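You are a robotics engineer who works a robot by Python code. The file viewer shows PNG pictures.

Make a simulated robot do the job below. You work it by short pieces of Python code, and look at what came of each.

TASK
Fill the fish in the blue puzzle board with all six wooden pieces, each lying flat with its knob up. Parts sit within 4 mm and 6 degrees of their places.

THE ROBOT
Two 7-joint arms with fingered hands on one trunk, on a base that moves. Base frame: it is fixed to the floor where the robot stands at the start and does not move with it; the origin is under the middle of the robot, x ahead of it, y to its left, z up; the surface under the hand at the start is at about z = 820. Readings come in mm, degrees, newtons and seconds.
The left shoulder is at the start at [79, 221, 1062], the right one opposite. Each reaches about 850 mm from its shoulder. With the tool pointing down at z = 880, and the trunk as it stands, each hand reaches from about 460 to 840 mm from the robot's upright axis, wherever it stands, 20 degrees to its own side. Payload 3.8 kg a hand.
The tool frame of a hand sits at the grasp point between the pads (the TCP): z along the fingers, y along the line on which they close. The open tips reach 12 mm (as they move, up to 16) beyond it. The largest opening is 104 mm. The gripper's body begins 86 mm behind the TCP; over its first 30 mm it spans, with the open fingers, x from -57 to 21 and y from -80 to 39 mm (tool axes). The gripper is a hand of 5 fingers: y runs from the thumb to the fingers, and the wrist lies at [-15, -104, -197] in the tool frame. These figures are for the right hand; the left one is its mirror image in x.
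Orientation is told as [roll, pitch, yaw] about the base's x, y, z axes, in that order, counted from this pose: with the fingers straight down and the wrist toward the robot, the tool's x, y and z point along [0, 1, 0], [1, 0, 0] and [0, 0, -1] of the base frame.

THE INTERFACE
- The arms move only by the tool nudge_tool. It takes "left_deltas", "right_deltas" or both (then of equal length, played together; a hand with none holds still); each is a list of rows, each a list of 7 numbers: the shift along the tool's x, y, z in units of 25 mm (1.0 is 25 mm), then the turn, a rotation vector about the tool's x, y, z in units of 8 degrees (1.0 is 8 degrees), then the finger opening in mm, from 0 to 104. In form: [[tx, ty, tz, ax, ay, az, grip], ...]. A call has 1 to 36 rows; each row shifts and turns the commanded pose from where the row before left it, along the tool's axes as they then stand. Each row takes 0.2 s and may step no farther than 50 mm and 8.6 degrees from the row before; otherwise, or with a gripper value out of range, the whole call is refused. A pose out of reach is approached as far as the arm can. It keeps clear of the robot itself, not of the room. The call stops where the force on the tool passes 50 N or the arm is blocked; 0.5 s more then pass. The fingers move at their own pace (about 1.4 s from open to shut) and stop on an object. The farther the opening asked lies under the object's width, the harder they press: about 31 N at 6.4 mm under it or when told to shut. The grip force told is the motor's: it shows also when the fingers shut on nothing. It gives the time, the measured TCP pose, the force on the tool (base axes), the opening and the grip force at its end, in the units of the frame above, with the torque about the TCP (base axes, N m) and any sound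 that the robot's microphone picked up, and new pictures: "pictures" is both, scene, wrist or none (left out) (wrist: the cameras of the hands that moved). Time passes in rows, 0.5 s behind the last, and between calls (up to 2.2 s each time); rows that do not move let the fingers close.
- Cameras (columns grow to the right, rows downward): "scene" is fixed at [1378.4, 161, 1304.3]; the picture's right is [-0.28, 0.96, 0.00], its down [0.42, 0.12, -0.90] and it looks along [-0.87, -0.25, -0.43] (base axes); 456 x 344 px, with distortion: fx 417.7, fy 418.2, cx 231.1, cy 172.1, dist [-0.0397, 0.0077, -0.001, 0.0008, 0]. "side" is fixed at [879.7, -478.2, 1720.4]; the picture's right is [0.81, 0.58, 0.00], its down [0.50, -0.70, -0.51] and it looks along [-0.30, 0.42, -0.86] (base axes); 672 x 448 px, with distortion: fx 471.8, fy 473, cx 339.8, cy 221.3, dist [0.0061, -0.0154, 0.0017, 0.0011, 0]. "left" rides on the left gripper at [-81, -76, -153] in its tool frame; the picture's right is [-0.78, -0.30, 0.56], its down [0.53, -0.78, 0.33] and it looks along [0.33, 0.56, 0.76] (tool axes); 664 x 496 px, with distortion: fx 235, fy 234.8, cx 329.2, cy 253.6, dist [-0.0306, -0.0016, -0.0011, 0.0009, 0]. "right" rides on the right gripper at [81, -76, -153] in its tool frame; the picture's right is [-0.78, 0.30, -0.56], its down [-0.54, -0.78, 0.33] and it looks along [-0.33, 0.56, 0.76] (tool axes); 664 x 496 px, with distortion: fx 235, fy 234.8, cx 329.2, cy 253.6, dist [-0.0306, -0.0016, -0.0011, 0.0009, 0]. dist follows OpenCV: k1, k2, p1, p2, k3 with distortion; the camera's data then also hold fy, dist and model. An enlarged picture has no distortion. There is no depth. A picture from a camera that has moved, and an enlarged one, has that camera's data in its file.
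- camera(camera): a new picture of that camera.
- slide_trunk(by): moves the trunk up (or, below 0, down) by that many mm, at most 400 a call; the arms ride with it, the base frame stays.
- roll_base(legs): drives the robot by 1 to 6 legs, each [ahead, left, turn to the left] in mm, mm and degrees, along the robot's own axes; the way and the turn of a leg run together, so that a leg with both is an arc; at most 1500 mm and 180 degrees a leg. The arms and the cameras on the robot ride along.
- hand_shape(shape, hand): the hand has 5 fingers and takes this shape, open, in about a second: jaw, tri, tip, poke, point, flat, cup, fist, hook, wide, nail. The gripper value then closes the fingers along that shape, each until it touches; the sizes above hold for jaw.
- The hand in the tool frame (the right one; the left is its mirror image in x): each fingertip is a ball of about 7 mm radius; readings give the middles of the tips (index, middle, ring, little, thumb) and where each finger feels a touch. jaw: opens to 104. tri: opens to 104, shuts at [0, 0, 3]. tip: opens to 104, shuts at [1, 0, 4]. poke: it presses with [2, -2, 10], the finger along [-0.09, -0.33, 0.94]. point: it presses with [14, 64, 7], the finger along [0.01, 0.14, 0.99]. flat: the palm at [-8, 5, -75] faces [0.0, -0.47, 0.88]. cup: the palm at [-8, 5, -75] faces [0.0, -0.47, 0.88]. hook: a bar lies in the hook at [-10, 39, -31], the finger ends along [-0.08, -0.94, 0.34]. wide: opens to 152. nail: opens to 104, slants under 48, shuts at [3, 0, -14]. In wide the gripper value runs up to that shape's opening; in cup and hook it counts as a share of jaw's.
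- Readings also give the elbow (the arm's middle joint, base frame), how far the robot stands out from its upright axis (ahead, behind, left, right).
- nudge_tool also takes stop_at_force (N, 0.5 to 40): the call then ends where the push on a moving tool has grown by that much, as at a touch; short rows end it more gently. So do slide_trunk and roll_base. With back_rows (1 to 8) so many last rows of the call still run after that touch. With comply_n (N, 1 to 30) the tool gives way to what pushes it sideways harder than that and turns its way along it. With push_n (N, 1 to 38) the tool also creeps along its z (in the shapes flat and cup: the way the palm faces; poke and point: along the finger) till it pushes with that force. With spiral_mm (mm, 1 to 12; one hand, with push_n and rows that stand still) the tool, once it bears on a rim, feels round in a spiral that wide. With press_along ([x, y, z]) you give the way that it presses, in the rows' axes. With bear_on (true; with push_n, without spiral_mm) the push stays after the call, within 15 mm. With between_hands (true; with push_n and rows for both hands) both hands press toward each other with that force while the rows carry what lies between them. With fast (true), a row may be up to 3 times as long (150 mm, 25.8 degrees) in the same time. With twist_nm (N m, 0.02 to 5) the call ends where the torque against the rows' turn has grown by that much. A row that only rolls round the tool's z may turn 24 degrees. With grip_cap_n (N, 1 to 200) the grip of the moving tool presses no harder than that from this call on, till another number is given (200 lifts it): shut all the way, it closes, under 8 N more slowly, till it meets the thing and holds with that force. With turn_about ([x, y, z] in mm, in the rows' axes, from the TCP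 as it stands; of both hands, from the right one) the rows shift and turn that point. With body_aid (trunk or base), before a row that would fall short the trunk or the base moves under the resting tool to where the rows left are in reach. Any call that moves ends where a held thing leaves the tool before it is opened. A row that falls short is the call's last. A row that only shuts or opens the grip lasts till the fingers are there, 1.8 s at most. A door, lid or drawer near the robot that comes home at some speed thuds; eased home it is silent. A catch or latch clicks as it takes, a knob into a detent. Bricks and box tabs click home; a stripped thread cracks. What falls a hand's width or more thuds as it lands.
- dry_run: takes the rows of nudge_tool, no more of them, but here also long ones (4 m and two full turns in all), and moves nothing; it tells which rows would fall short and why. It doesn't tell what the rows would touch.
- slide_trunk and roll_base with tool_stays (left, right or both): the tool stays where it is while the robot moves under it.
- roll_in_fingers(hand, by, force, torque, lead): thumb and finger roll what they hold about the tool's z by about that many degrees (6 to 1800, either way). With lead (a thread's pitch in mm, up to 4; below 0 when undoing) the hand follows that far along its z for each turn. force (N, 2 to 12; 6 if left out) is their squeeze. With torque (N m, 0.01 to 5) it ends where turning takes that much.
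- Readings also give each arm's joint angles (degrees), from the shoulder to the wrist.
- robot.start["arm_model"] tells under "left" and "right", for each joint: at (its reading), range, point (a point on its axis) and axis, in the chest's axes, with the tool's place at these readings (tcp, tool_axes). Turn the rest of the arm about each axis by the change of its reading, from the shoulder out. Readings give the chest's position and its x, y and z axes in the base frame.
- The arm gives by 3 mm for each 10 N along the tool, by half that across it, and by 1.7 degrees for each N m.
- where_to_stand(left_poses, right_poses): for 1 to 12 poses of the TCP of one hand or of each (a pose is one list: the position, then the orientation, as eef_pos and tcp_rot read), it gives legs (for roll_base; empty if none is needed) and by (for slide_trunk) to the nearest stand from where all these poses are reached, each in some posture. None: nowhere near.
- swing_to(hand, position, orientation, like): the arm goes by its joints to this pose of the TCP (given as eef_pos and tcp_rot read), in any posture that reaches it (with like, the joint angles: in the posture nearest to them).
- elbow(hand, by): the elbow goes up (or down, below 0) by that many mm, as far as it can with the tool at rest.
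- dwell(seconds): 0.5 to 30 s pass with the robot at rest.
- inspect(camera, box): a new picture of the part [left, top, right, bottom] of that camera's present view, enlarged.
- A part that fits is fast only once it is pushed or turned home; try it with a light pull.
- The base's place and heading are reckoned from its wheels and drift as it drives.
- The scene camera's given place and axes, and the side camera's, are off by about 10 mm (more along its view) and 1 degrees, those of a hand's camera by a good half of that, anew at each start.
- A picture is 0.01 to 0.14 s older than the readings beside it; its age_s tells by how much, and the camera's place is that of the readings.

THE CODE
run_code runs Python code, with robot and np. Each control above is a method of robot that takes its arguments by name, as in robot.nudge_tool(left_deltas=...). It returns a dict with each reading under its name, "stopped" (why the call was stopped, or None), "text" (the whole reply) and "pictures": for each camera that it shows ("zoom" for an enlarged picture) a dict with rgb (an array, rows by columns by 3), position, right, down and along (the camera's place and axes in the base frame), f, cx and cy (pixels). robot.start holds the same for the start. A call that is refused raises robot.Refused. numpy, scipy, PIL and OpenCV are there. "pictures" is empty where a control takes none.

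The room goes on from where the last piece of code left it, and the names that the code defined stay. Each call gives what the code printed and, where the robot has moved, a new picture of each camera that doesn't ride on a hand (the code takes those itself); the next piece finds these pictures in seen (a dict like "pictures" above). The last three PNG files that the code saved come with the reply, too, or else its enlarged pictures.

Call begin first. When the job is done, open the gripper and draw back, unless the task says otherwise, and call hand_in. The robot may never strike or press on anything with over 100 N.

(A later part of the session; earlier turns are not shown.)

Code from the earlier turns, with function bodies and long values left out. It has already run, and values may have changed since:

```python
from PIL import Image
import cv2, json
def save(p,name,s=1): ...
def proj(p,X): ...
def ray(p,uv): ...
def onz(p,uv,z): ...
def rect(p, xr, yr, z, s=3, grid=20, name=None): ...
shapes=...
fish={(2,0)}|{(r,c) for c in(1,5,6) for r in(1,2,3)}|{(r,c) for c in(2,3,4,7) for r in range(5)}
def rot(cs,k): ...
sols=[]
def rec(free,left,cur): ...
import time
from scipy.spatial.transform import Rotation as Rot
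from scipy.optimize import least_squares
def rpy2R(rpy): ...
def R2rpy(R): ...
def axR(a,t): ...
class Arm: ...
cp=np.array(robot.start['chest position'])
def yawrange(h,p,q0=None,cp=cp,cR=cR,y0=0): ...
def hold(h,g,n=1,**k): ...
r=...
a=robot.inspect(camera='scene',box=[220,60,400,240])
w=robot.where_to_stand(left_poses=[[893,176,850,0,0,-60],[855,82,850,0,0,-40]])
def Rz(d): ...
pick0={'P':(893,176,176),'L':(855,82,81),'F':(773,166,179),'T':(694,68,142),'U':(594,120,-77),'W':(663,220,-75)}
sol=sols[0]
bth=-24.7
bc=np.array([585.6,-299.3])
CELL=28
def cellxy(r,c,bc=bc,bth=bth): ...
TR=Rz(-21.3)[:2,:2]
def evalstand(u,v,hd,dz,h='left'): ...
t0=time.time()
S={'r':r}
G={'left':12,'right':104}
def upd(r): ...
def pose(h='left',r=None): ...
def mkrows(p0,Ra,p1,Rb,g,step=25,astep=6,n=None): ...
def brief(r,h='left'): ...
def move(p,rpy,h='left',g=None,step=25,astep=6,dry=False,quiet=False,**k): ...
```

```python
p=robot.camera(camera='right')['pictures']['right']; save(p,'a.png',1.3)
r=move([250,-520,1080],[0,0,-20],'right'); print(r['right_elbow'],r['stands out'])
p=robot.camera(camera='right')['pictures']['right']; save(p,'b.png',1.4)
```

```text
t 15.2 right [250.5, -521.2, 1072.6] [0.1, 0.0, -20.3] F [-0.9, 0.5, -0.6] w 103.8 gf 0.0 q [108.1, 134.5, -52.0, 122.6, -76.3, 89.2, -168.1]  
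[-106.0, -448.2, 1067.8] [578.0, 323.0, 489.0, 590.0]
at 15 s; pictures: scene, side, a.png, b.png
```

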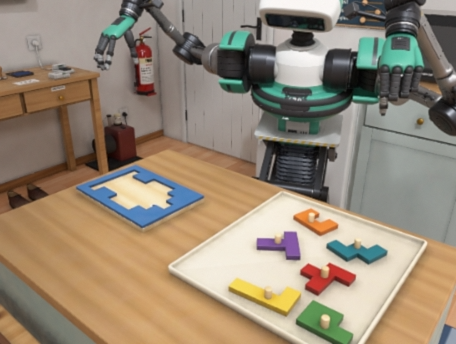

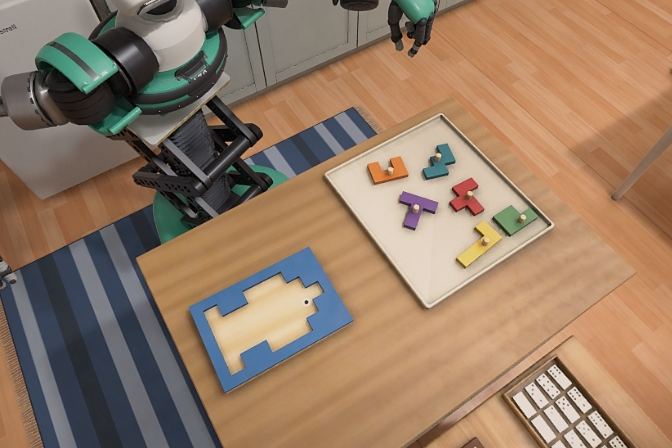

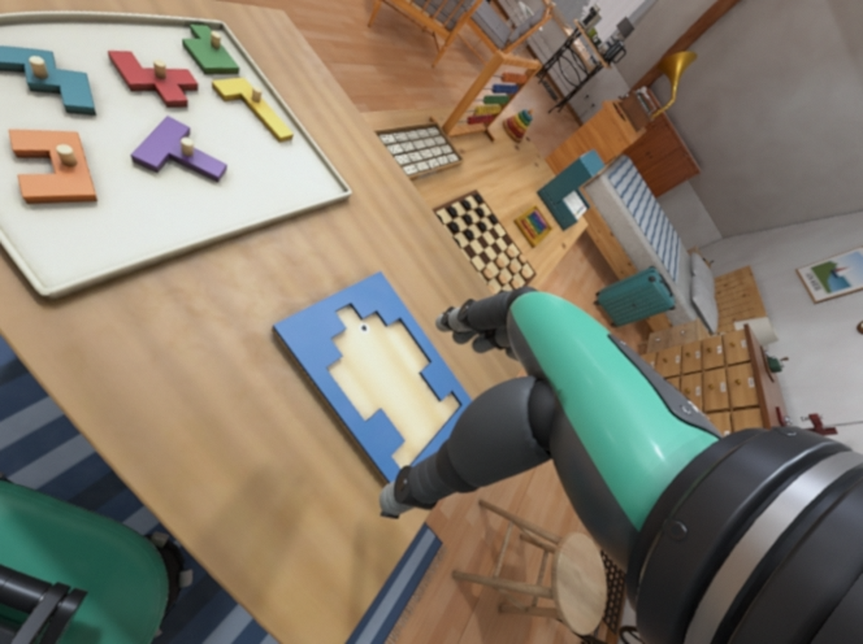

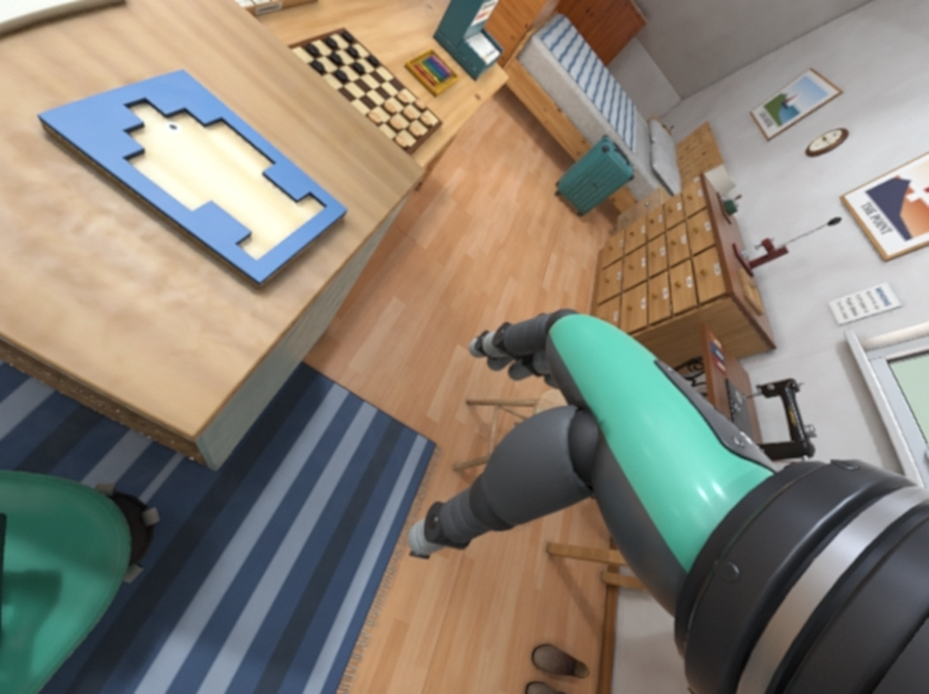

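```python
print(move([180,-420,1080],[0,0,10],'right',dry=True)['text'])
pr=p
a=robot.inspect(camera='right',box=[0,230,200,496])['pictures']['zoom']; save(a,'a.png',1.4)
pl_=robot.camera(camera='left')['pictures']['left']
i1=rect(pr,(-100,600),(-500,500),60,s=0.7,grid=100); i2=rect(pl_,(-100,600),(-500,500),60,s=0.7,grid=100)
Image.fromarray(np.vstack([i1,i2])).save('b.png')
print(pr['position'],pl_['position'])
```

```text
right hand would fall short: row 4, 5, 6 (row 4: joint 6, 7 at its end (1 is at the shoulder); short by 10.0 mm and 3.0 degrees; another posture of the arm reaches the last pose; with body_aid the robot looks for a place from which the rows are in reach)
right fingertips at the last pose, as now bent (base frame): [[235.0, -403.0, 1078.0], [239.0, -420.0, 1077.0], [242.0, -436.0, 1081.0], [243.0, -452.0, 1100.0], [121.0, -430.0, 1079.0]]
[ 207.1 -418.6 1226.4] [ 458.3  143.2 1236.7]
at 15 s; pictures: scene, side, a.png, b.png
```

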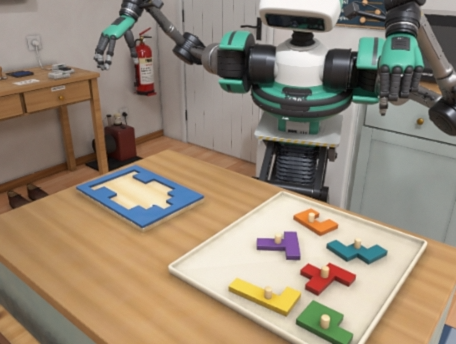

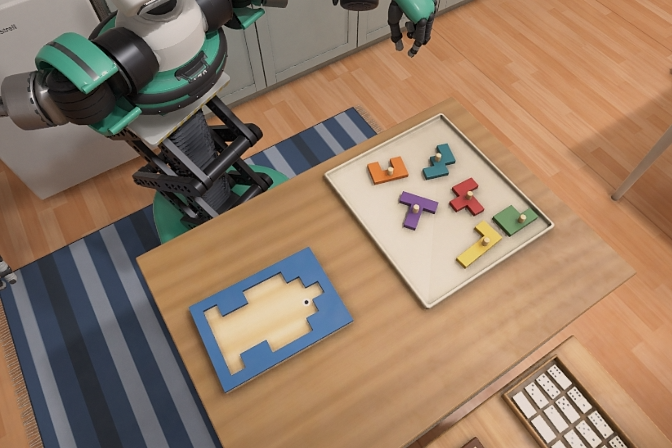

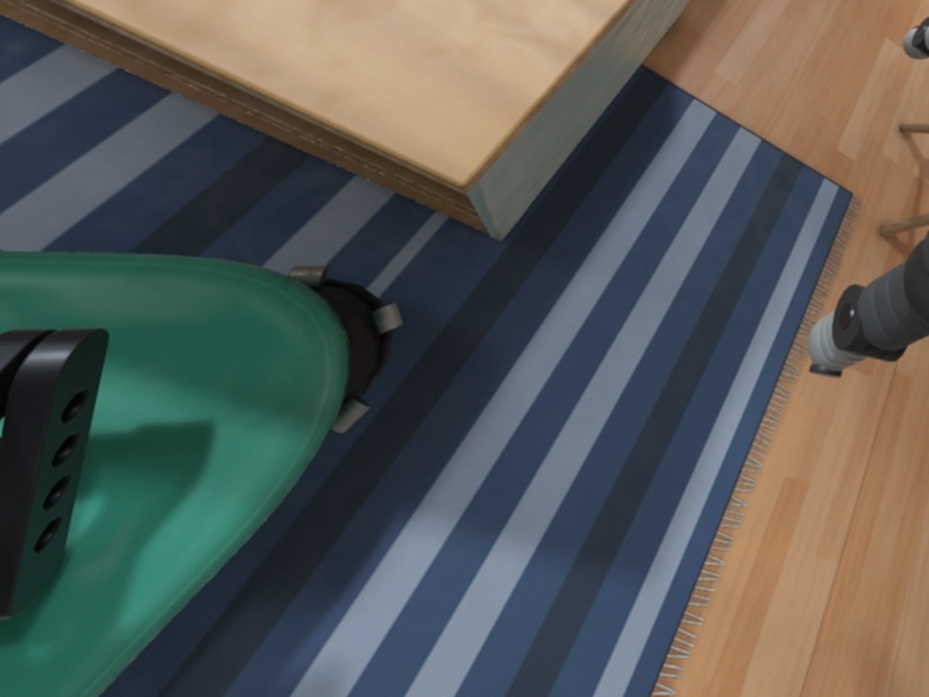

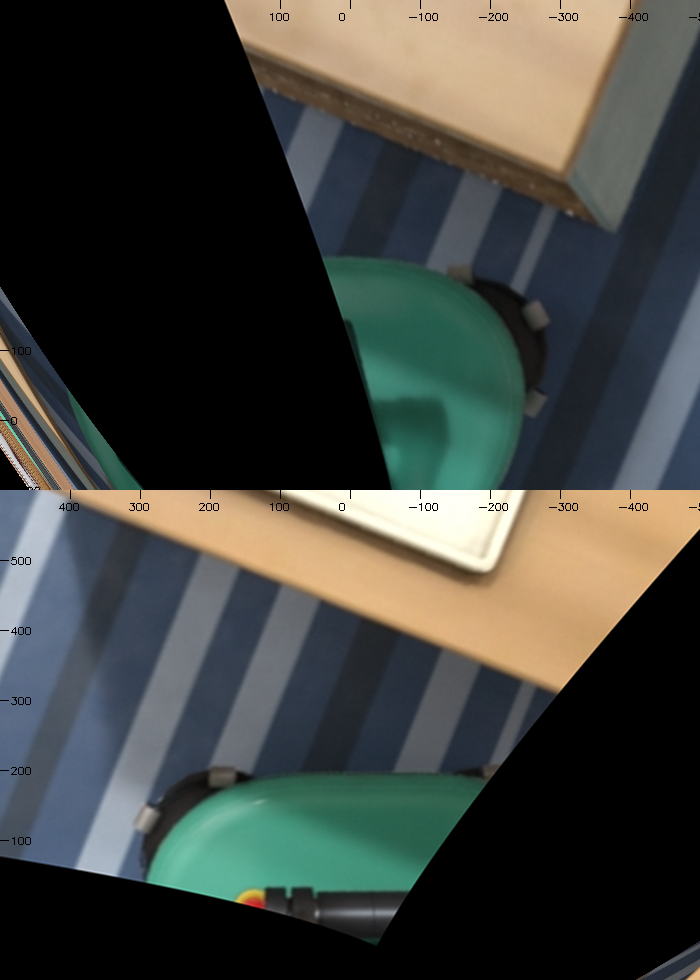

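```python
print(evalstand(88,-30,-26,0))
r=upd(robot.roll_base(legs=[[0,0,-26]])); print(r['robot x, y, heading'],r['stopped'])
x,y,hd=r['robot x, y, heading']
d=Rz(hd)[:2,:2].T@(TR@np.array([88,-30])-[x,y]); print(d)
r=upd(robot.roll_base(legs=[[float(d[0]),float(d[1]),0]])); print(r['text'])
p=robot.camera(camera='right')['pictures']['right']; save(p,'a.png',1.3)
p=robot.camera(camera='left')['pictures']['left']; save(p,'b.png',1.3)
```

```text
{'P': (120, -20, 100, -184), 'L': (79, -50, 29, 81), 'F': (179, -9, 170, -181), 'T': (108, -180, -72, 142), 'U': (73, -63, 10, -77), 'W': (250, -85, 165, -75)}
[-1.3, 1.0, -26.0] None
[ 91.76904871 -23.0174444 ]
time: 18.8
left_eef_pos: [652.1, -91.9, 1088.5]
left_tcp_rot: [0.1, 0.2, -26.0]
left_ft_force: [0.8, 0.5, 0.6]
left_ft_torque: [0.0, 0.01, -0.02]
left_grip_width: 11.0
left_grip_force: 0.0
left_shape: tip
left_fingertips: [[-0.1, 13.6, 4.0], [9.5, -3.8, -47.3], [24.4, -7.0, -54.7], [36.1, -8.1, -62.0], [0.2, -13.5, 2.2]]
left_joint angles: [88.7, 42.6, -30.1, 107.9, 58.3, -115.2, 38.2]
left_elbow: [523.3, 174.6, 1028.4]
right_eef_pos: [70.2, -637.8, 1077.4]
right_tcp_rot: [0.0, 0.2, -46.4]
right_ft_force: [-0.5, 0.1, 0.4]
right_ft_torque: [-0.02, 0.0, 0.01]
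right_grip_width: 103.8
right_grip_force: 0.1
right_shape: jaw
right_fingertips: [[5.9, 58.1, 2.5], [-11.2, 59.8, 3.8], [-27.9, 59.2, -0.4], [-43.0, 56.9, -18.1], [-0.6, -58.6, 2.0]]
right_joint angles: [107.7, 134.0, -51.1, 122.1, -76.0, 89.7, -168.0]
right_elbow: [-222.4, -413.2, 1067.1]
trunk travel left (down, up): [-150.0, 307.0]
robot x, y, heading: [72.1, -57.4, -25.9]
stands out: [578.0, 386.0, 487.0, 590.0]
chest position: [108.6, -77.4, 1076.7]
chest axes: [[0.8713, -0.4257, -0.2441], [0.439, 0.8985, 0.0003], [0.2192, -0.1074, 0.9697]]
at 19 s; pictures: scene, side, a.png, b.png
```

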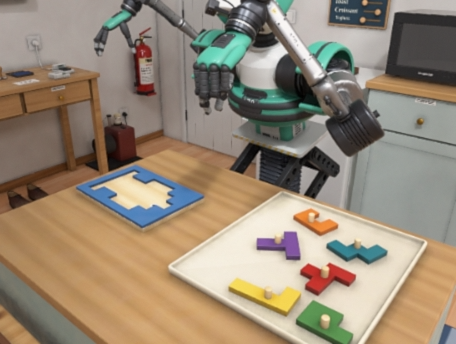

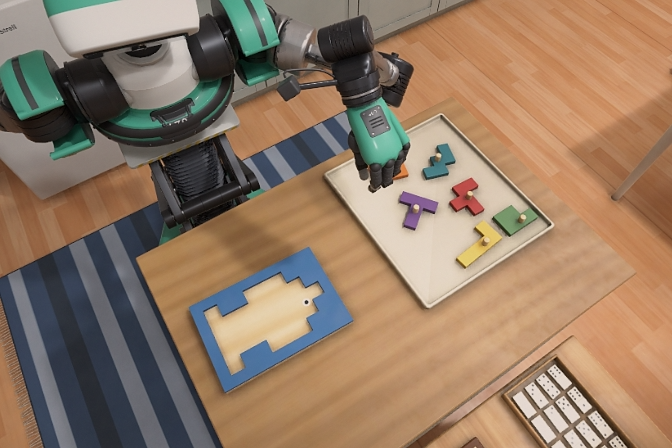

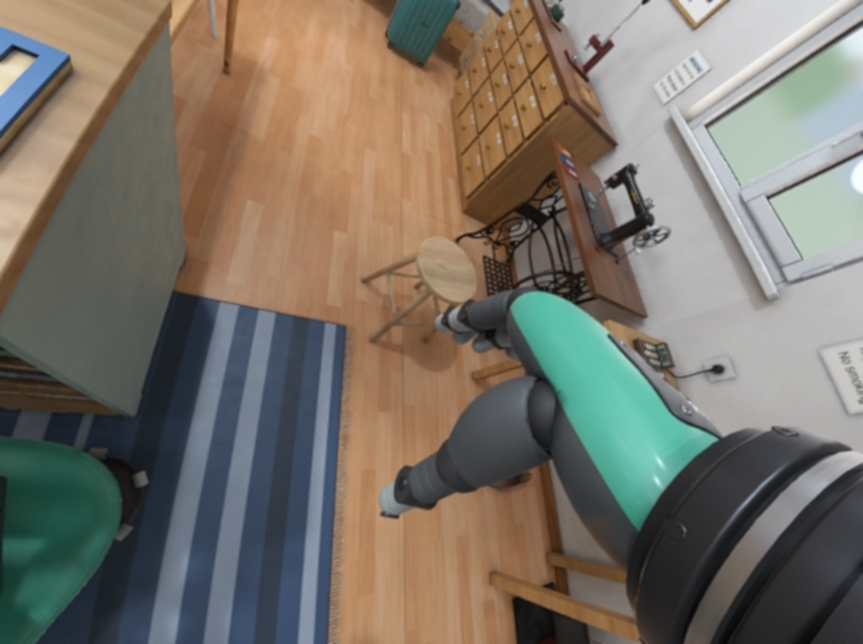

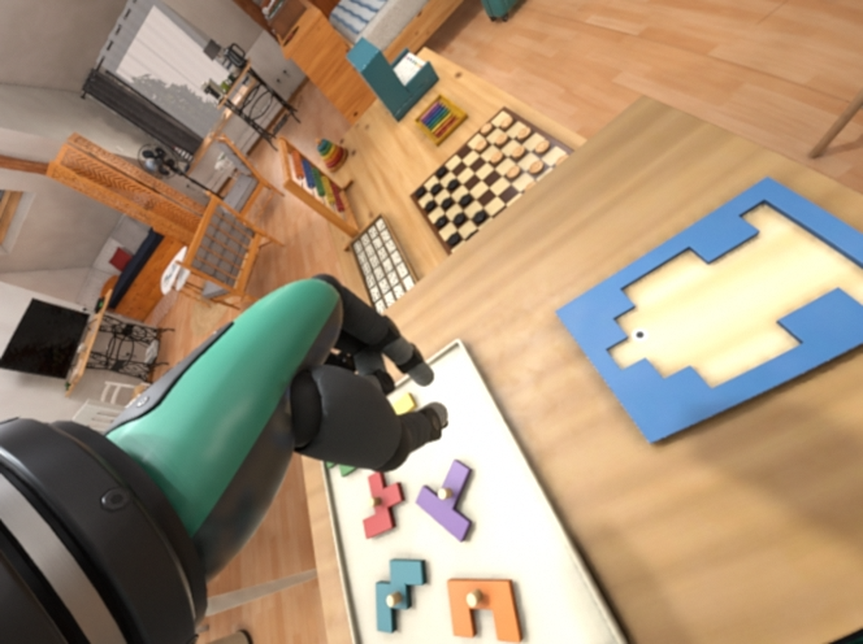

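```python
r=upd(robot.slide_trunk(by=50)); brief(r); print(r['chest position'],r['chest axes'])
print(move([600,-230,960],[0,0,-26],dry=True)['text'])
r=move([600,-230,960],[0,0,-26]); print(r['left_elbow'],r['chest position'])
p=robot.camera(camera='left')['pictures']['left']; save(p,'b.png',1.3)
print({k:v for k,v in p.items() if k!='rgb'})
```

```text
t 20.0 left [652.1, -92.3, 1141.2] [-0.1, 0.1, -26.1] F [0.2, 0.7, 0.2] w 11.0 gf 0.1 q [83.6, 39.1, -29.1, 103.7, 53.9, -114.7, 34.7]  
[88.8, -67.7, 1132.3] [[0.885, -0.4324, -0.1726], [0.439, 0.8985, -0.0001], [0.1551, -0.0757, 0.985]]
every row is in reach
left fingertips at the last pose, as now bent (base frame): [[611.0, -237.0, 957.0], [600.0, -220.0, 1008.0], [604.0, -206.0, 1016.0], [609.0, -194.0, 1023.0], [588.0, -224.0, 958.0]]
t 22.9 left [602.0, -229.9, 960.6] [-0.1, 0.0, -26.1] F [0.6, 0.5, -0.2] w 11.0 gf 0.0 q [73.7, 32.8, -54.9, 109.3, 40.8, -96.9, 56.5]  
[496.5, 133.8, 1018.0] [88.5, -67.9, 1132.3]
{'position': array([ 497.4, -268.7, 1113.6]), 'right': array([-0.6084, -0.5669, -0.5554]), 'down': array([-0.4628,  0.8219, -0.332 ]), 'along': array([ 0.6447,  0.0551, -0.7624]), 'f': 235.0, 'cx': 329.2, 'cy': 253.6, 'fy': 234.8, 'dist': array([-0.0306, -0.0016, -0.0011,  0.0009,  0.    ]), 'model': 'radial', 'age_s': 0.042}
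at 23 s; pictures: scene, side, b.png
```

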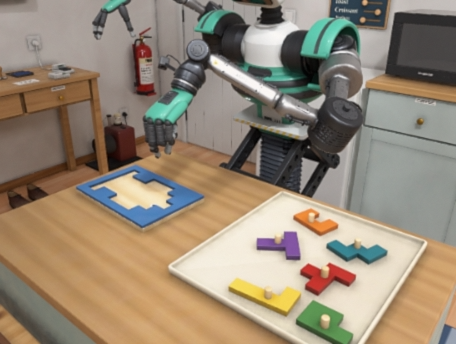

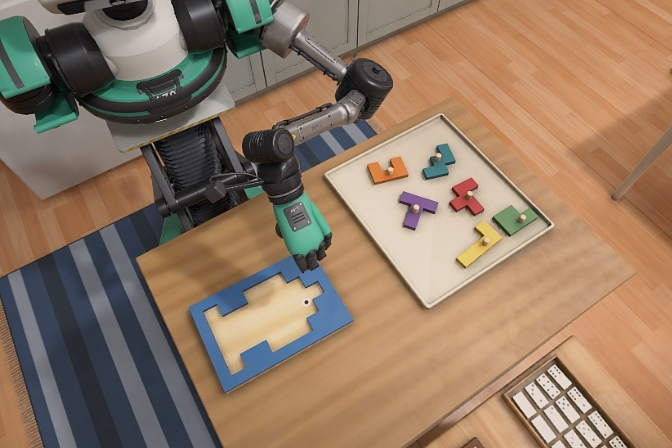

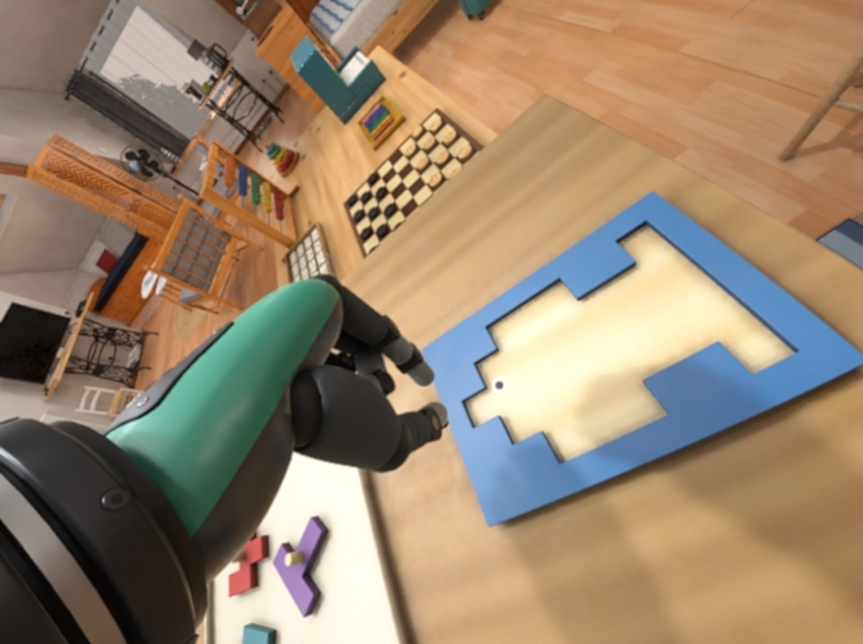

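```python
def box_for(p,pts,pad=8,minw=111):
    uv=proj(p,pts); H,W=p['rgb'].shape[:2]
    l,t=uv.min(0)-pad; r_,b=uv.max(0)+pad
    l=max(l,0);t=max(t,0);r_=min(r_,W);b=min(b,H)
    w=max(r_-l,(b-t)*W/H,minw); w=min(w,W); h=w*H/W
    cx=np.clip((l+r_)/2,w/2,W-w/2); cy=np.clip((t+b)/2,h/2,H-h/2)
    return [int(round(v)) for v in (cx-w/2,cy-h/2,cx+w/2,cy+h/2)]
def snap(pts,cam='left',pad=8,full=None):
    if full is None: full=robot.camera(camera=cam)['pictures'][cam]
    z=robot.inspect(camera=cam,box=box_for(full,pts,pad))['pictures']['zoom']
    z['cam']=cam; full['cam']=cam; z['tcp']=pose(); full['tcp']=pose()
    return z,full
def bw(pts,x,y,th,z):  # local (a up, b left) -> world
    pts=np.asarray(pts,float); w=pts[:,:2]@Rz(th)[:2,:2].T+[x,y]
    return np.c_[w,np.full(len(w),z)]
fishbox=bw([[75,117],[75,-117],[-75,-117],[-75,117]],*bc,bth,835)
def safemove(p,rpy,**k):
    d=move(p,rpy,dry=True,**{a:b for a,b in k.items() if a in('step','astep')})['text']
    if not d.startswith('every row'): print('DRY',p,rpy,d.split('\n')[0]); return None
    r=move(p,rpy,**k); print('   elbow',r['left_elbow'])
    return r
cal=[]
z,f=snap(fishbox,pad=20); cal.append((z,f))
for p_,o_ in [([600,-230,905],[0,0,-26]),([560,-240,905],[0,0,20]),([620,-260,960],[0,0,0]),([560,-280,905],[0,0,-65]),([590,-270,905],[0,0,-105]),([560,-250,970],[0,0,-80])]:
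    if safemove(p_,o_) is None: continue
    robot.dwell(seconds=0.5); r=upd(robot.dwell(seconds=0.5)); print(r['left_eef_pos'],r['left_tcp_rot'])
    z,f=snap(fishbox,pad=20); cal.append((z,f))
def mosaic(ims,name,cols=3,s=0.6):
    ims=[cv2.resize(i,None,fx=s,fy=s,interpolation=cv2.INTER_AREA) for i in ims]
    H=max(i.shape[0] for i in ims); W=max(i.shape[1] for i in ims); rows=(len(ims)+cols-1)//cols
    M=np.zeros((rows*H,cols*W,3),np.uint8)
    for k,i in enumerate(ims): M[k//cols*H:k//cols*H+i.shape[0],k%cols*W:k%cols*W+i.shape[1]]=i
    Image.fromarray(M).save(name)
mosaic([c[0]['rgb'] for c in cal],'a.png')
```

```text
t 23.9 left [599.0, -229.5, 906.0] [0.0, 0.0, -26.1] F [-0.2, -0.3, 0.5] w 11.0 gf 0.0 q [69.0, 34.3, -58.8, 109.9, 36.4, -91.3, 58.9]  
   elbow [487.4, 142.7, 1001.7]
[598.6, -229.4, 906.2] [0.0, 0.0, -26.1]
t 27.0 left [561.1, -240.1, 904.4] [0.2, -0.3, 20.4] F [0.1, -0.4, 0.5] w 11.0 gf 0.1 q [87.5, 21.0, -80.7, 100.3, 45.6, -115.6, 114.3]  
   elbow [505.8, 60.6, 1061.4]
[561.3, -240.0, 904.5] [0.2, -0.5, 20.2]
t 29.8 left [618.1, -259.8, 957.7] [-0.2, 0.1, 0.2] F [0.1, -0.2, 0.8] w 11.0 gf 0.1 q [99.5, 26.0, -84.5, 95.3, 52.9, -97.5, 91.3]  
   elbow [514.3, 83.8, 1118.2]
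[618.0, -259.8, 957.7] [-0.2, 0.1, 0.2]
t 33.5 left [561.2, -279.8, 906.7] [0.0, 0.1, -65.3] F [-0.5, 0.9, -0.6] w 11.0 gf 0.1 q [92.4, 38.8, -84.8, 105.0, 66.2, -59.5, 31.4]  
   elbow [515.3, 151.2, 1088.7]
[560.9, -281.5, 907.1] [0.0, 0.1, -65.1]
t 36.4 left [589.3, -269.0, 904.3] [0.0, -0.4, -105.1] F [-0.1, -1.0, -0.1] w 11.0 gf 0.0 q [88.3, 35.6, -77.5, 84.7, 100.8, -63.2, -35.5]  
   elbow [511.2, 134.0, 1073.4]
[589.3, -269.0, 904.2] [0.0, -0.3, -105.0]
t 38.9 left [559.7, -250.9, 969.6] [0.0, -0.1, -79.9] F [0.7, 0.3, 1.1] w 11.0 gf 0.1 q [97.0, 44.6, -80.1, 105.4, 85.5, -61.4, 7.7]  
   elbow [506.4, 180.1, 1115.0]
[559.8, -251.2, 969.6] [0.0, 0.0, -80.0]
at 40 s; pictures: scene, side, a.png
```

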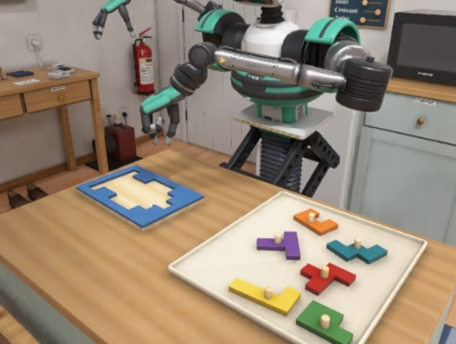

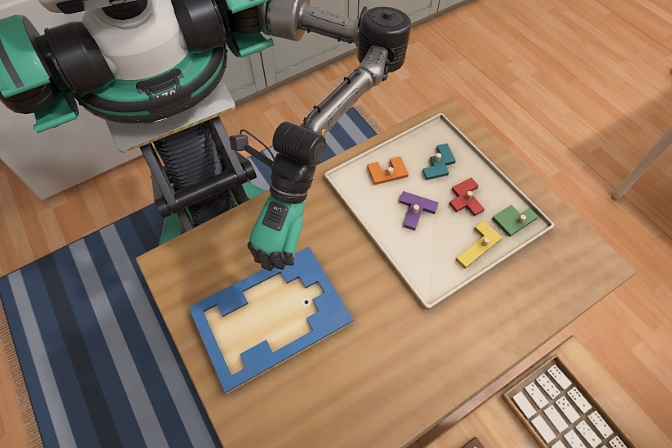

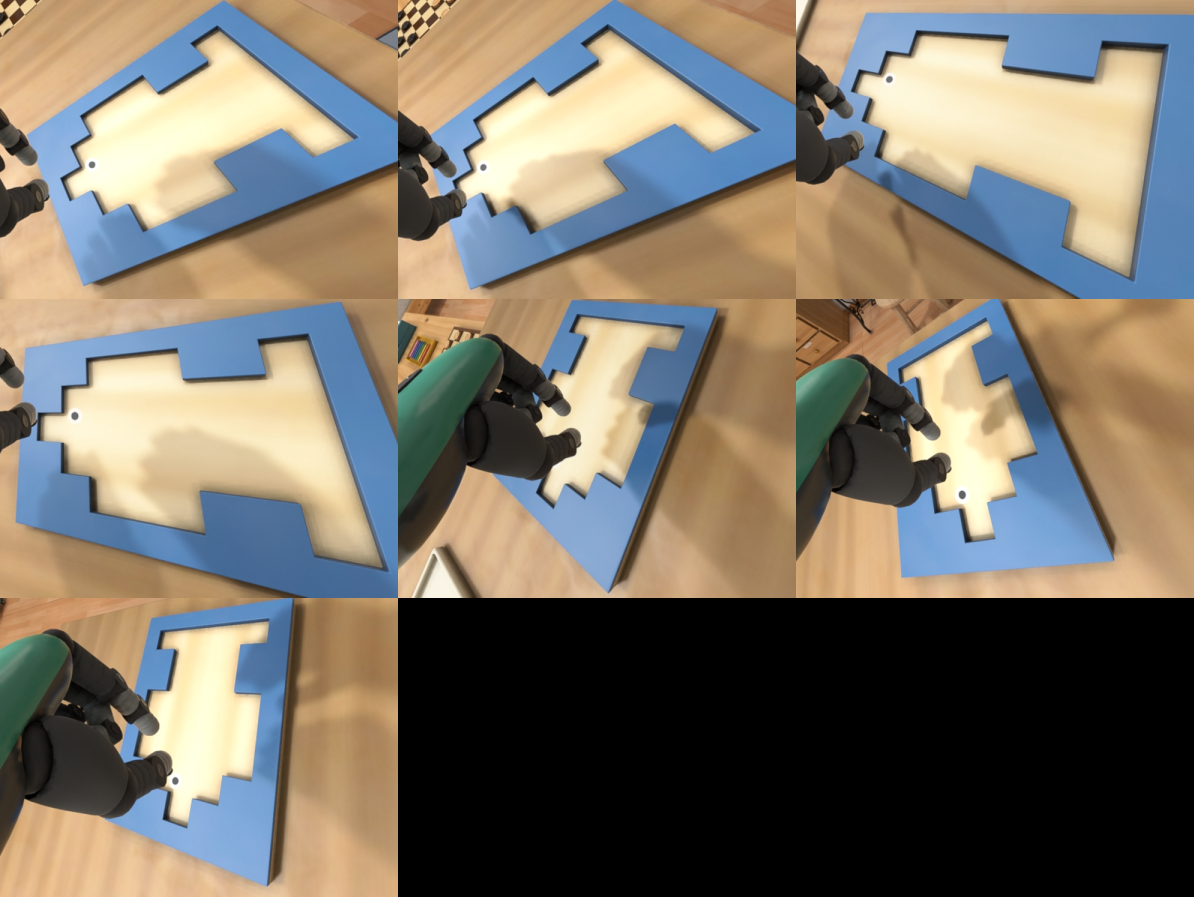

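```python
for p_,o_ in [([580,-260,930],[15,0,-50]),([580,-260,930],[0,18,-50]),([580,-260,930],[-15,-10,-50])]:
    if safemove(p_,o_) is None: continue
    r=upd(robot.dwell(seconds=1.0))
    z,f=snap(fishbox,pad=20); cal.append((z,f))
safemove([600,-150,960],[0,0,-26])
def outline(cells):
    # cells (r,c) -> CCW polygon in local coords a=-r (up), b=-c (left), cell centres at integers
    E={}
    cs={(-r,-c) for r,c in cells}
    for a,b in cs:
        if (a,b-1) not in cs: E[(a-.5,b-.5)]=(a+.5,b-.5)
        if (a+1,b) not in cs: E[(a+.5,b-.5)]=(a+.5,b+.5)
        if (a,b+1) not in cs: E[(a+.5,b+.5)]=(a-.5,b+.5)
        if (a-1,b) not in cs: E[(a-.5,b+.5)]=(a-.5,b-.5)
    s=min(E); P=[s]; n=E[s]
    while n!=s: P.append(n); n=E[n]
    P=np.array(P); d1=P-np.roll(P,1,0); d2=np.roll(P,-1,0)-P
    return P[np.abs(d1[:,0]*d2[:,1]-d1[:,1]*d2[:,0])>0.1]
def offs(P,m):  # grow CCW polygon by m
    d1=P-np.roll(P,1,0); d2=np.roll(P,-1,0)-P
    n=lambda d:np.c_[d[:,1],-d[:,0]]/np.linalg.norm(d,axis=1)[:,None]
    return P+m*(n(d1)+n(d2))
FISH=outline([(r-2,c-3.5) for r,c in fish]) if False else outline(fish)+[2,3.5]
def boardpolys(cell,m,A,B):
    # polygons with the blue face on the LEFT of each edge
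    return [offs(FISH*cell,m)[::-1], np.array([[-A,-B],[A,-B],[A,B],[-A,B]])]
def corr(p,d):
    q=dict(p); Rc=np.c_[p['right'],p['down'],p['along']]
    u,_,vt=np.linalg.svd(Rc); Rc=u@vt
    q['position']=p['position']+Rc@d[:3]; Rn=Rc@Rot.from_rotvec(np.radians(d[3:6])).as_matrix()
    q['right'],q['down'],q['along']=Rn.T; return q
def draw(p,polys,col=(255,0,0),s=1,im=None):
    if im is None: im=cv2.resize(p['rgb'],None,fx=s,fy=s,interpolation=cv2.INTER_CUBIC)
    for P in polys:
        uv=(proj(p,P)+0.5)*s-0.5
        cv2.polylines(im,[np.round(uv*16).astype(np.int32)],True,col,1,cv2.LINE_AA,4)
    return im
mosaic([draw(c[0],[bw(P,*bc,bth,835) for P in boardpolys(28,0.5,92.5,134)]) for c in cal],'a.png',cols=4,s=0.5)
```

```text
t 41.5 left [580.8, -258.2, 930.0] [14.9, 0.2, -50.1] F [-0.3, -0.4, -0.6] w 11.0 gf 0.1 q [100.8, 34.3, -90.8, 108.6, 53.1, -76.6, 49.9]  
   elbow [515.1, 125.6, 1124.0]
t 44.1 left [579.0, -260.2, 930.1] [0.4, 17.9, -49.6] F [0.6, 0.5, 0.0] w 11.0 gf 0.0 q [99.9, 29.9, -85.3, 90.4, 78.1, -79.5, 37.3]  
   elbow [514.5, 102.2, 1117.4]
t 46.7 left [580.1, -258.2, 931.7] [-15.2, -9.9, -49.9] F [-0.2, -0.4, -0.3] w 11.0 gf 0.1 q [87.4, 51.1, -80.7, 112.6, 61.4, -47.5, 48.6]  
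   elbow [497.4, 211.3, 1079.0]
t 49.4 left [600.3, -152.3, 959.3] [-0.4, -0.2, -26.2] F [0.5, 0.2, -0.4] w 11.0 gf 0.2 q [96.9, 56.8, -81.2, 121.6, 58.3, -79.7, 66.0]  
   elbow [487.8, 238.2, 1114.9]
at 49 s; pictures: scene, side, a.png
```

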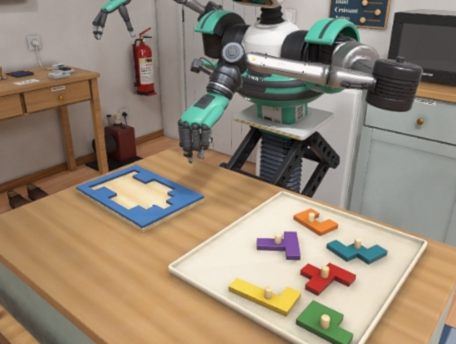

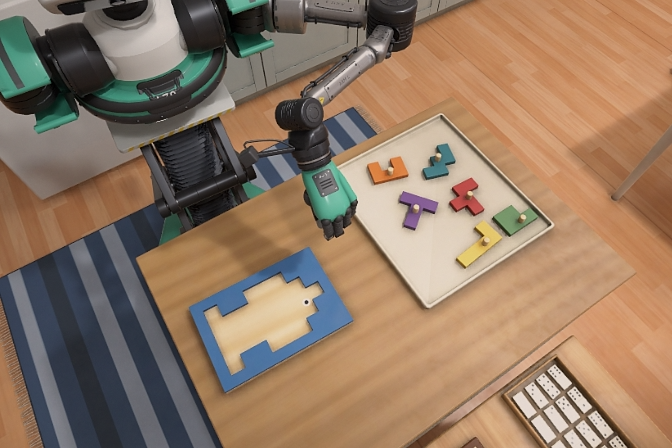

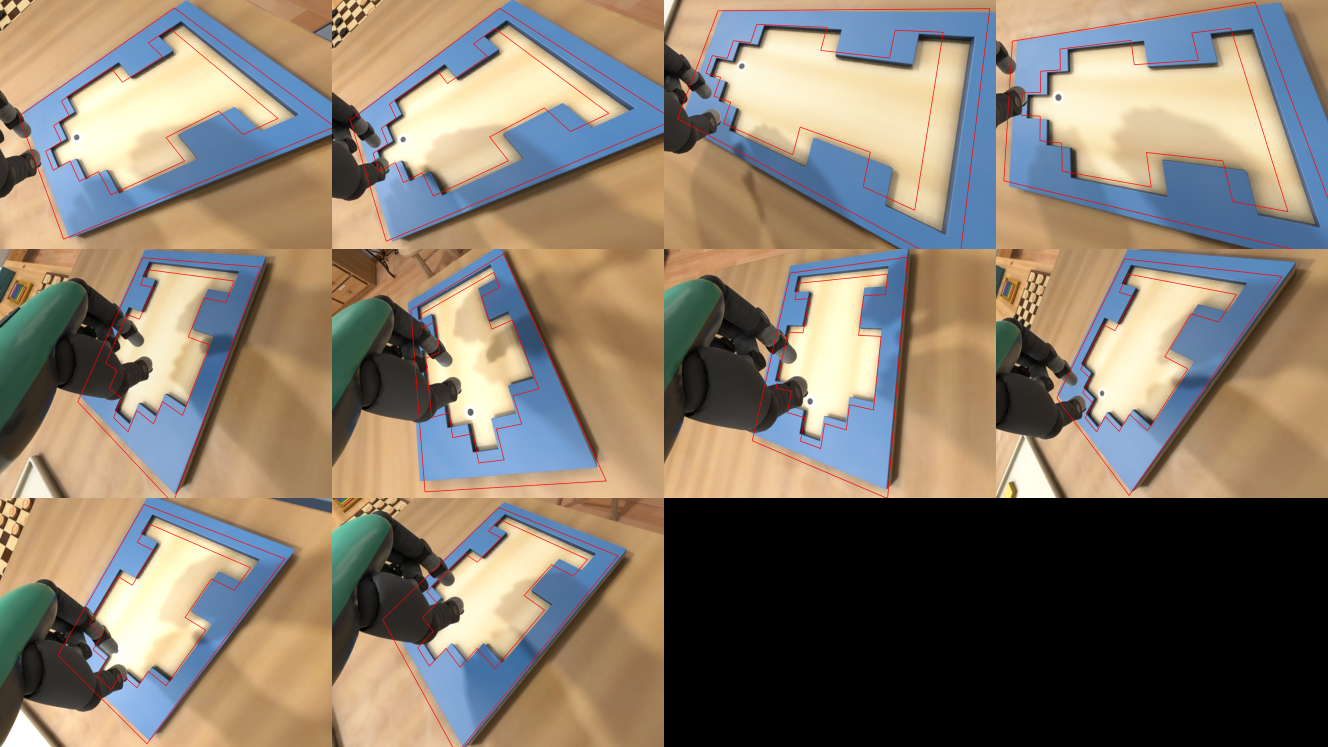

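```python
from scipy.ndimage import map_coordinates, gaussian_filter1d, gaussian_filter
def samples(polys,ds=3.0,trim=3.0,ref=None):
    # returns (edge index pairs, t) so samples can be regenerated for changed polygons
    idx=[];o=0
    for P in polys:
        n=len(P)
        for i in range(n):
            L=np.linalg.norm(P[(i+1)%n]-P[i]); k=max(2,int((L-2*trim)/ds)+1)
            for t in np.linspace(trim/L,1-trim/L,k): idx.append((o+i,o+(i+1)%n,t))
        o+=n
    return np.array(idx)
def spts(V,idx):
    i=idx[:,0].astype(int); j=idx[:,1].astype(int); t=idx[:,2:3]
    return V[i]*(1-t)+V[j]*t,(V[j]-V[i])/np.linalg.norm(V[j]-V[i],axis=1)[:,None]
HUE={'B':(200,228,0.25),'U':(12,30,0.45),'W':(178,200,0.25),'T':(255,295,0.2),'F':(345,372,0.35),'P':(95,150,0.2),'L':(42,60,0.45)}
def cmask(rgb,n):
    hsv=cv2.cvtColor(cv2.GaussianBlur(rgb,(0,0),0.8),cv2.COLOR_RGB2HSV_FULL).astype(float); h=hsv[...,0]*360/256; s=hsv[...,1]/255; v=hsv[...,2]
    a,b,sm=HUE[n]; return (((h-a)%360)<=(b-a))&(s>sm)&(v>50)
def handmask(rgb):
    hsv=cv2.cvtColor(cv2.GaussianBlur(rgb,(0,0),1.0),cv2.COLOR_RGB2HSV_FULL).astype(float); h=hsv[...,0]*360/256; s=hsv[...,1]/255; v=hsv[...,2]
    m=((s<0.25)&(v<150))|((h>150)&(h<172)&(s>0.25))|(v<25)
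    m=cv2.morphologyEx(m.astype(np.uint8),cv2.MORPH_OPEN,np.ones((9,9),np.uint8))
    return cv2.dilate(m,np.ones((9,9),np.uint8))>0
def findedges(p,V,idx,n,wmm,coarse=False,thr=4.0):
    rgb=p['rgb']; H,W=rgb.shape[:2]
    c=p.setdefault('cache',{})
    if n not in c: c[n]=cmask(rgb,n).astype(float)
    if 'hand' not in c: c['hand']=handmask(rgb).astype(float)
    X,T=spts(V,idx); N=np.cross(T,[0,0,1.])
    u=proj(p,X); ut=proj(p,X+T)-u; un=proj(p,X+N)-u
    ut/=np.linalg.norm(ut,axis=1)[:,None]; nn=np.c_[ut[:,1],-ut[:,0]]; sc=(nn*un).sum(1); nn*=np.sign(sc)[:,None]; sc=np.abs(sc)
    out=[]
    for k in range(len(X)):
        w=max(wmm*sc[k],4); s=np.arange(-w-2,w+2.01,0.5); q=u[k]+s[:,None]*nn[k]
        if q.min()<3 or q[:,0].max()>W-4 or q[:,1].max()>H-4: continue
        co=[q[:,1],q[:,0]]; m=map_coordinates(c[n],co,order=1); hm=map_coordinates(c['hand'],co,order=1)
        if coarse:
            tr=np.where((m[:-1]>=.5)&(m[1:]<.5))[0]
            if not len(tr): continue
            i=tr[np.argmin(np.abs(s[tr]))]
            if hm[max(0,i-4):i+6].max()>0: continue
            out.append((k,*q[i],*nn[k],sc[k])); continue
        if m[:3].min()<.5 or hm.max()>0: continue
        pr=np.mean([[map_coordinates(rgb[...,ch],[q[:,1]+o*ut[k,1],q[:,0]+o*ut[k,0]],order=1,output=float) for ch in range(3)] for o in(-2,-1,0,1,2)],0)
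        g=np.linalg.norm(gaussian_filter1d(pr,1.2,axis=1,order=1,mode='nearest'),axis=0)*2
        pk=np.where((g[1:-1]>=g[:-2])&(g[1:-1]>g[2:])&(g[1:-1]>max(thr,0.25*g.max())))[0]+1
        pk=pk[(pk>=4)&(pk<len(s)-4)]
        if not len(pk): continue
        i=pk[0]; lo=i;hi=i
        while lo>0 and g[lo-1]<g[lo] and g[lo-1]>0.5*g[i]: lo-=1
        while hi<len(g)-1 and g[hi+1]<g[hi] and g[hi+1]>0.5*g[i]: hi+=1
        ww=g[lo:hi+1]-0.5*g[i]; se=(s[lo:hi+1]*ww).sum()/ww.sum()
        out.append((k,*(u[k]+se*nn[k]),*nn[k],sc[k]))
    return np.array(out).reshape(-1,6)
def eres(p,V,idx,E,mm=False):
    X,_=spts(V,idx[E[:,0].astype(int)]); r=((proj(p,X)-E[:,1:3])*E[:,3:5]).sum(1)
    return r/E[:,5] if mm else r
def boardV(b):  # x,y,th,z,cell,m,A,B
    return np.vstack([bw(P,b[0],b[1],b[2],b[3]) for P in boardpolys(*b[4:8])])
Bidx=samples(boardpolys(28,.5,92.5,134),ds=4)
b=np.array([582,-312,-24.7,835,28,.5,92.5,134]); dL=np.zeros(6)
views=[c[0] for c in cal]
for v in views: v['cache']={}
for wmm,co in[(10,True),(6,True),(4,True),(3,False),(2,False),(1.5,False)]:
    Es=[findedges(corr(v,dL),boardV(b),Bidx,'B',wmm,co) for v in views]
    def f(x):
        V=boardV(x[:8]); return np.concatenate([eres(corr(v,x[8:]),V,Bidx,E) for v,E in zip(views,Es)])
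    o=least_squares(f,np.r_[b,dL],loss='soft_l1',f_scale=2 if co else 0.7); b=o.x[:8]; dL=o.x[8:]
    print(wmm,len(o.fun),np.median(np.abs(o.fun)).round(2),b.round(2),dL.round(2))
# per view board pose
for v,E in zip(views,Es):
    q=corr(v,dL)
    o=least_squares(lambda x:eres(q,boardV(np.r_[x,b[4:]]),Bidx,E),b[:4],loss='soft_l1',f_scale=.5); print(len(E),(o.x-b[:4]).round(2),np.median(np.abs(o.fun)).round(2))
Vb=boardV(b); nf=len(FISH)
Image.fromarray(draw(corr(views[2],dL),[Vb[:nf],Vb[nf:]],s=2)).save('a.png')
```

```text
10 3226 0.64 [ 5.7850e+02 -3.1162e+02 -2.5430e+01  8.3713e+02  2.8060e+01  6.0000e-01
  9.2680e+01  1.3517e+02] [-0.26 -3.58  1.33 -0.04  0.48  0.25]
6 3341 0.65 [ 5.7853e+02 -3.1147e+02 -2.5440e+01  8.3729e+02  2.8060e+01  5.1000e-01
  9.2590e+01  1.3500e+02] [-0.16 -3.51  1.53 -0.05  0.46  0.25]
4 3380 0.63 [ 5.7853e+02 -3.1148e+02 -2.5420e+01  8.3725e+02  2.8070e+01  5.1000e-01
  9.2610e+01  1.3503e+02] [-0.11 -3.5   1.5  -0.05  0.45  0.24]
3 3376 0.42 [ 5.7848e+02 -3.1128e+02 -2.5630e+01  8.3917e+02  2.8150e+01  5.9000e-01
  9.2360e+01  1.3450e+02] [-0.41 -2.76  1.8   0.09  0.55  0.35]
2 3363 0.42 [ 5.7848e+02 -3.1129e+02 -2.5620e+01  8.3914e+02  2.8160e+01  5.8000e-01
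  9.2330e+01  1.3446e+02] [-0.27 -2.72  1.87  0.09  0.53  0.36]
1.5 3365 0.43 [ 5.7849e+02 -3.1128e+02 -2.5620e+01  8.3917e+02  2.8160e+01  5.8000e-01
  9.2330e+01  1.3445e+02] [-0.29 -2.74  1.85  0.09  0.53  0.36]
378 [ 0.13 -0.09 -0.05  0.2 ] 0.12
357 [-0.49 -0.15 -0.01  0.11] 0.12
326 [-0.28 -0.46 -0.03  0.09] 0.3
346 [ 0.24  0.35 -0.   -0.21] 0.14
300 [-0.03 -1.45 -0.08 -0.88] 0.13
316 [-0.58 -0.05 -0.07  1.38] 0.22
327 [ 0.29  0.93  0.02 -0.39] 0.09
362 [ 0.38  0.41  0.08 -0.3 ] 0.13
315 [0.59 0.43 0.06 0.04] 0.2
338 [-0.16  0.1   0.04  0.07] 0.15
at 49 s; pictures: a.png
```

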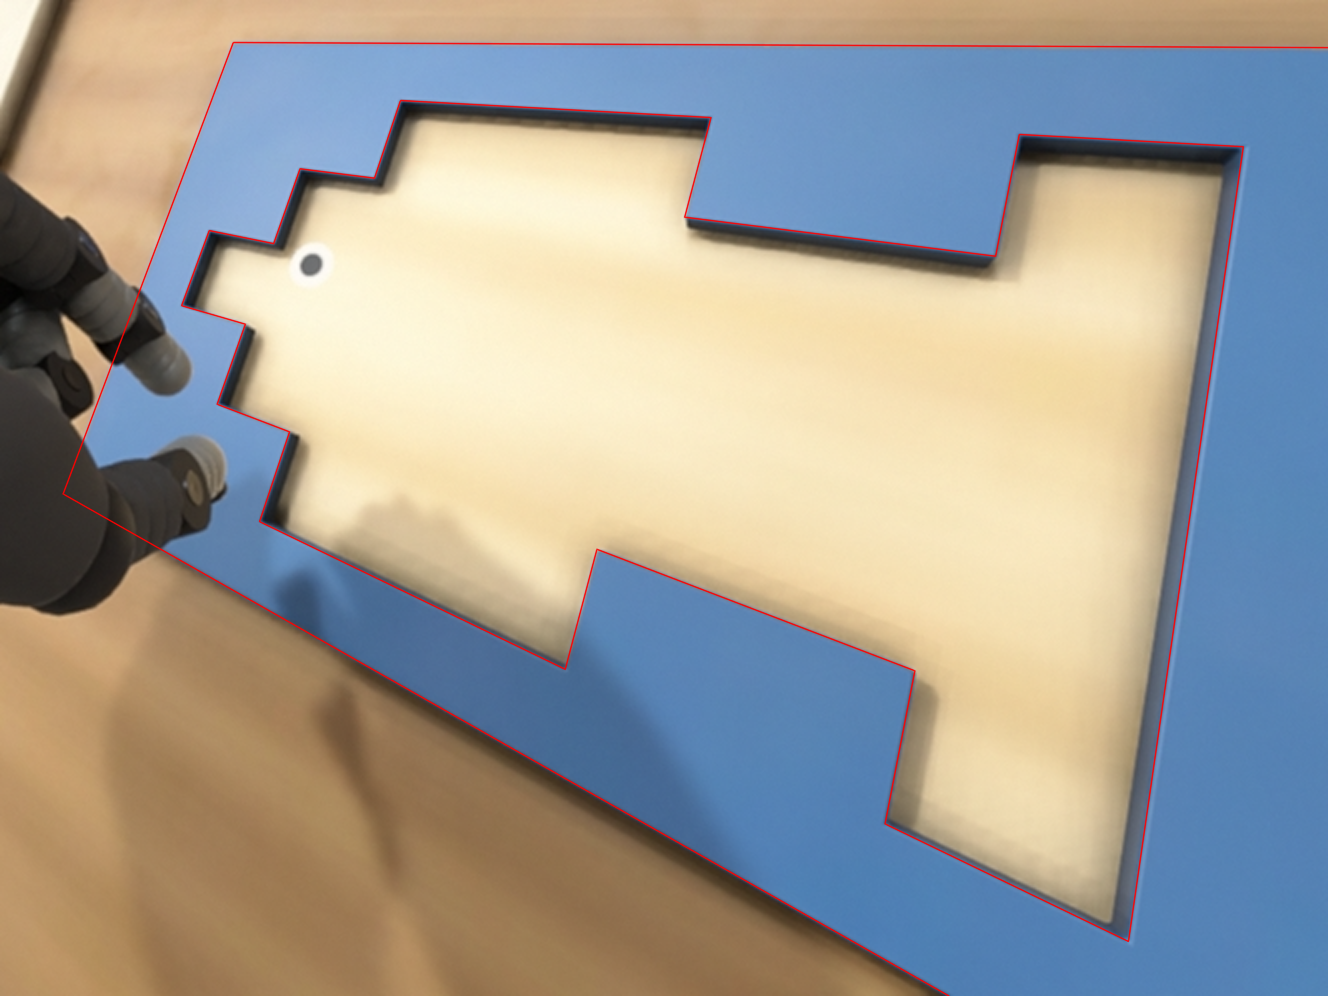

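```python
PO={n:outline([(r-kn[0],c-kn[1]) for r,c in cs]) for n,(cs,kn) in shapes.items()}
def pieceV(n,x,y,th,z,m=0.7,cell=28): return bw(offs(PO[n]*cell,-m),x,y,th,z)
Pidx={n:samples([PO[n]*28],ds=2,trim=3.5) for n in PO}
pc={'P':[888,172,-21],'L':[850,78,-15.5],'F':[768,160,-24],'T':[688,60,13],'U':[590,112,-38],'W':[657,214,-130]}
pv={n:[] for n in pc}
for p_,o_ in [([720,200,940],[0,0,-20]),([770,110,940],[0,0,45])]:
    if safemove(p_,o_) is None: continue
    r=upd(robot.dwell(seconds=1.0))
    f=robot.camera(camera='left')['pictures']['left']
    for n in pc:
        z,_=snap(pieceV(n,*pc[n],836),pad=15,full=f); pv[n].append(z)
mosaic([draw(corr(v,dL),[pieceV(n,*pc[n],836)]) for n in pc for v in pv[n]],'a.png',cols=4,s=0.5)
```

```text
t 52.9 left [719.8, 201.8, 942.6] [-0.1, 0.1, -20.2] F [-0.5, -0.1, -0.8] w 11.0 gf 0.1 q [89.1, 101.3, -77.7, 104.4, 85.7, -54.5, 11.3]  
   elbow [328.0, 387.1, 1125.7]
t 56.6 left [771.2, 107.7, 941.0] [0.0, -0.1, 45.5] F [0.6, -0.4, 0.4] w 11.0 gf 0.0 q [91.3, 66.7, -77.9, 92.9, 49.7, -97.9, 92.9]  
   elbow [461.3, 283.4, 1106.8]
at 58 s; pictures: scene, side, a.png
```

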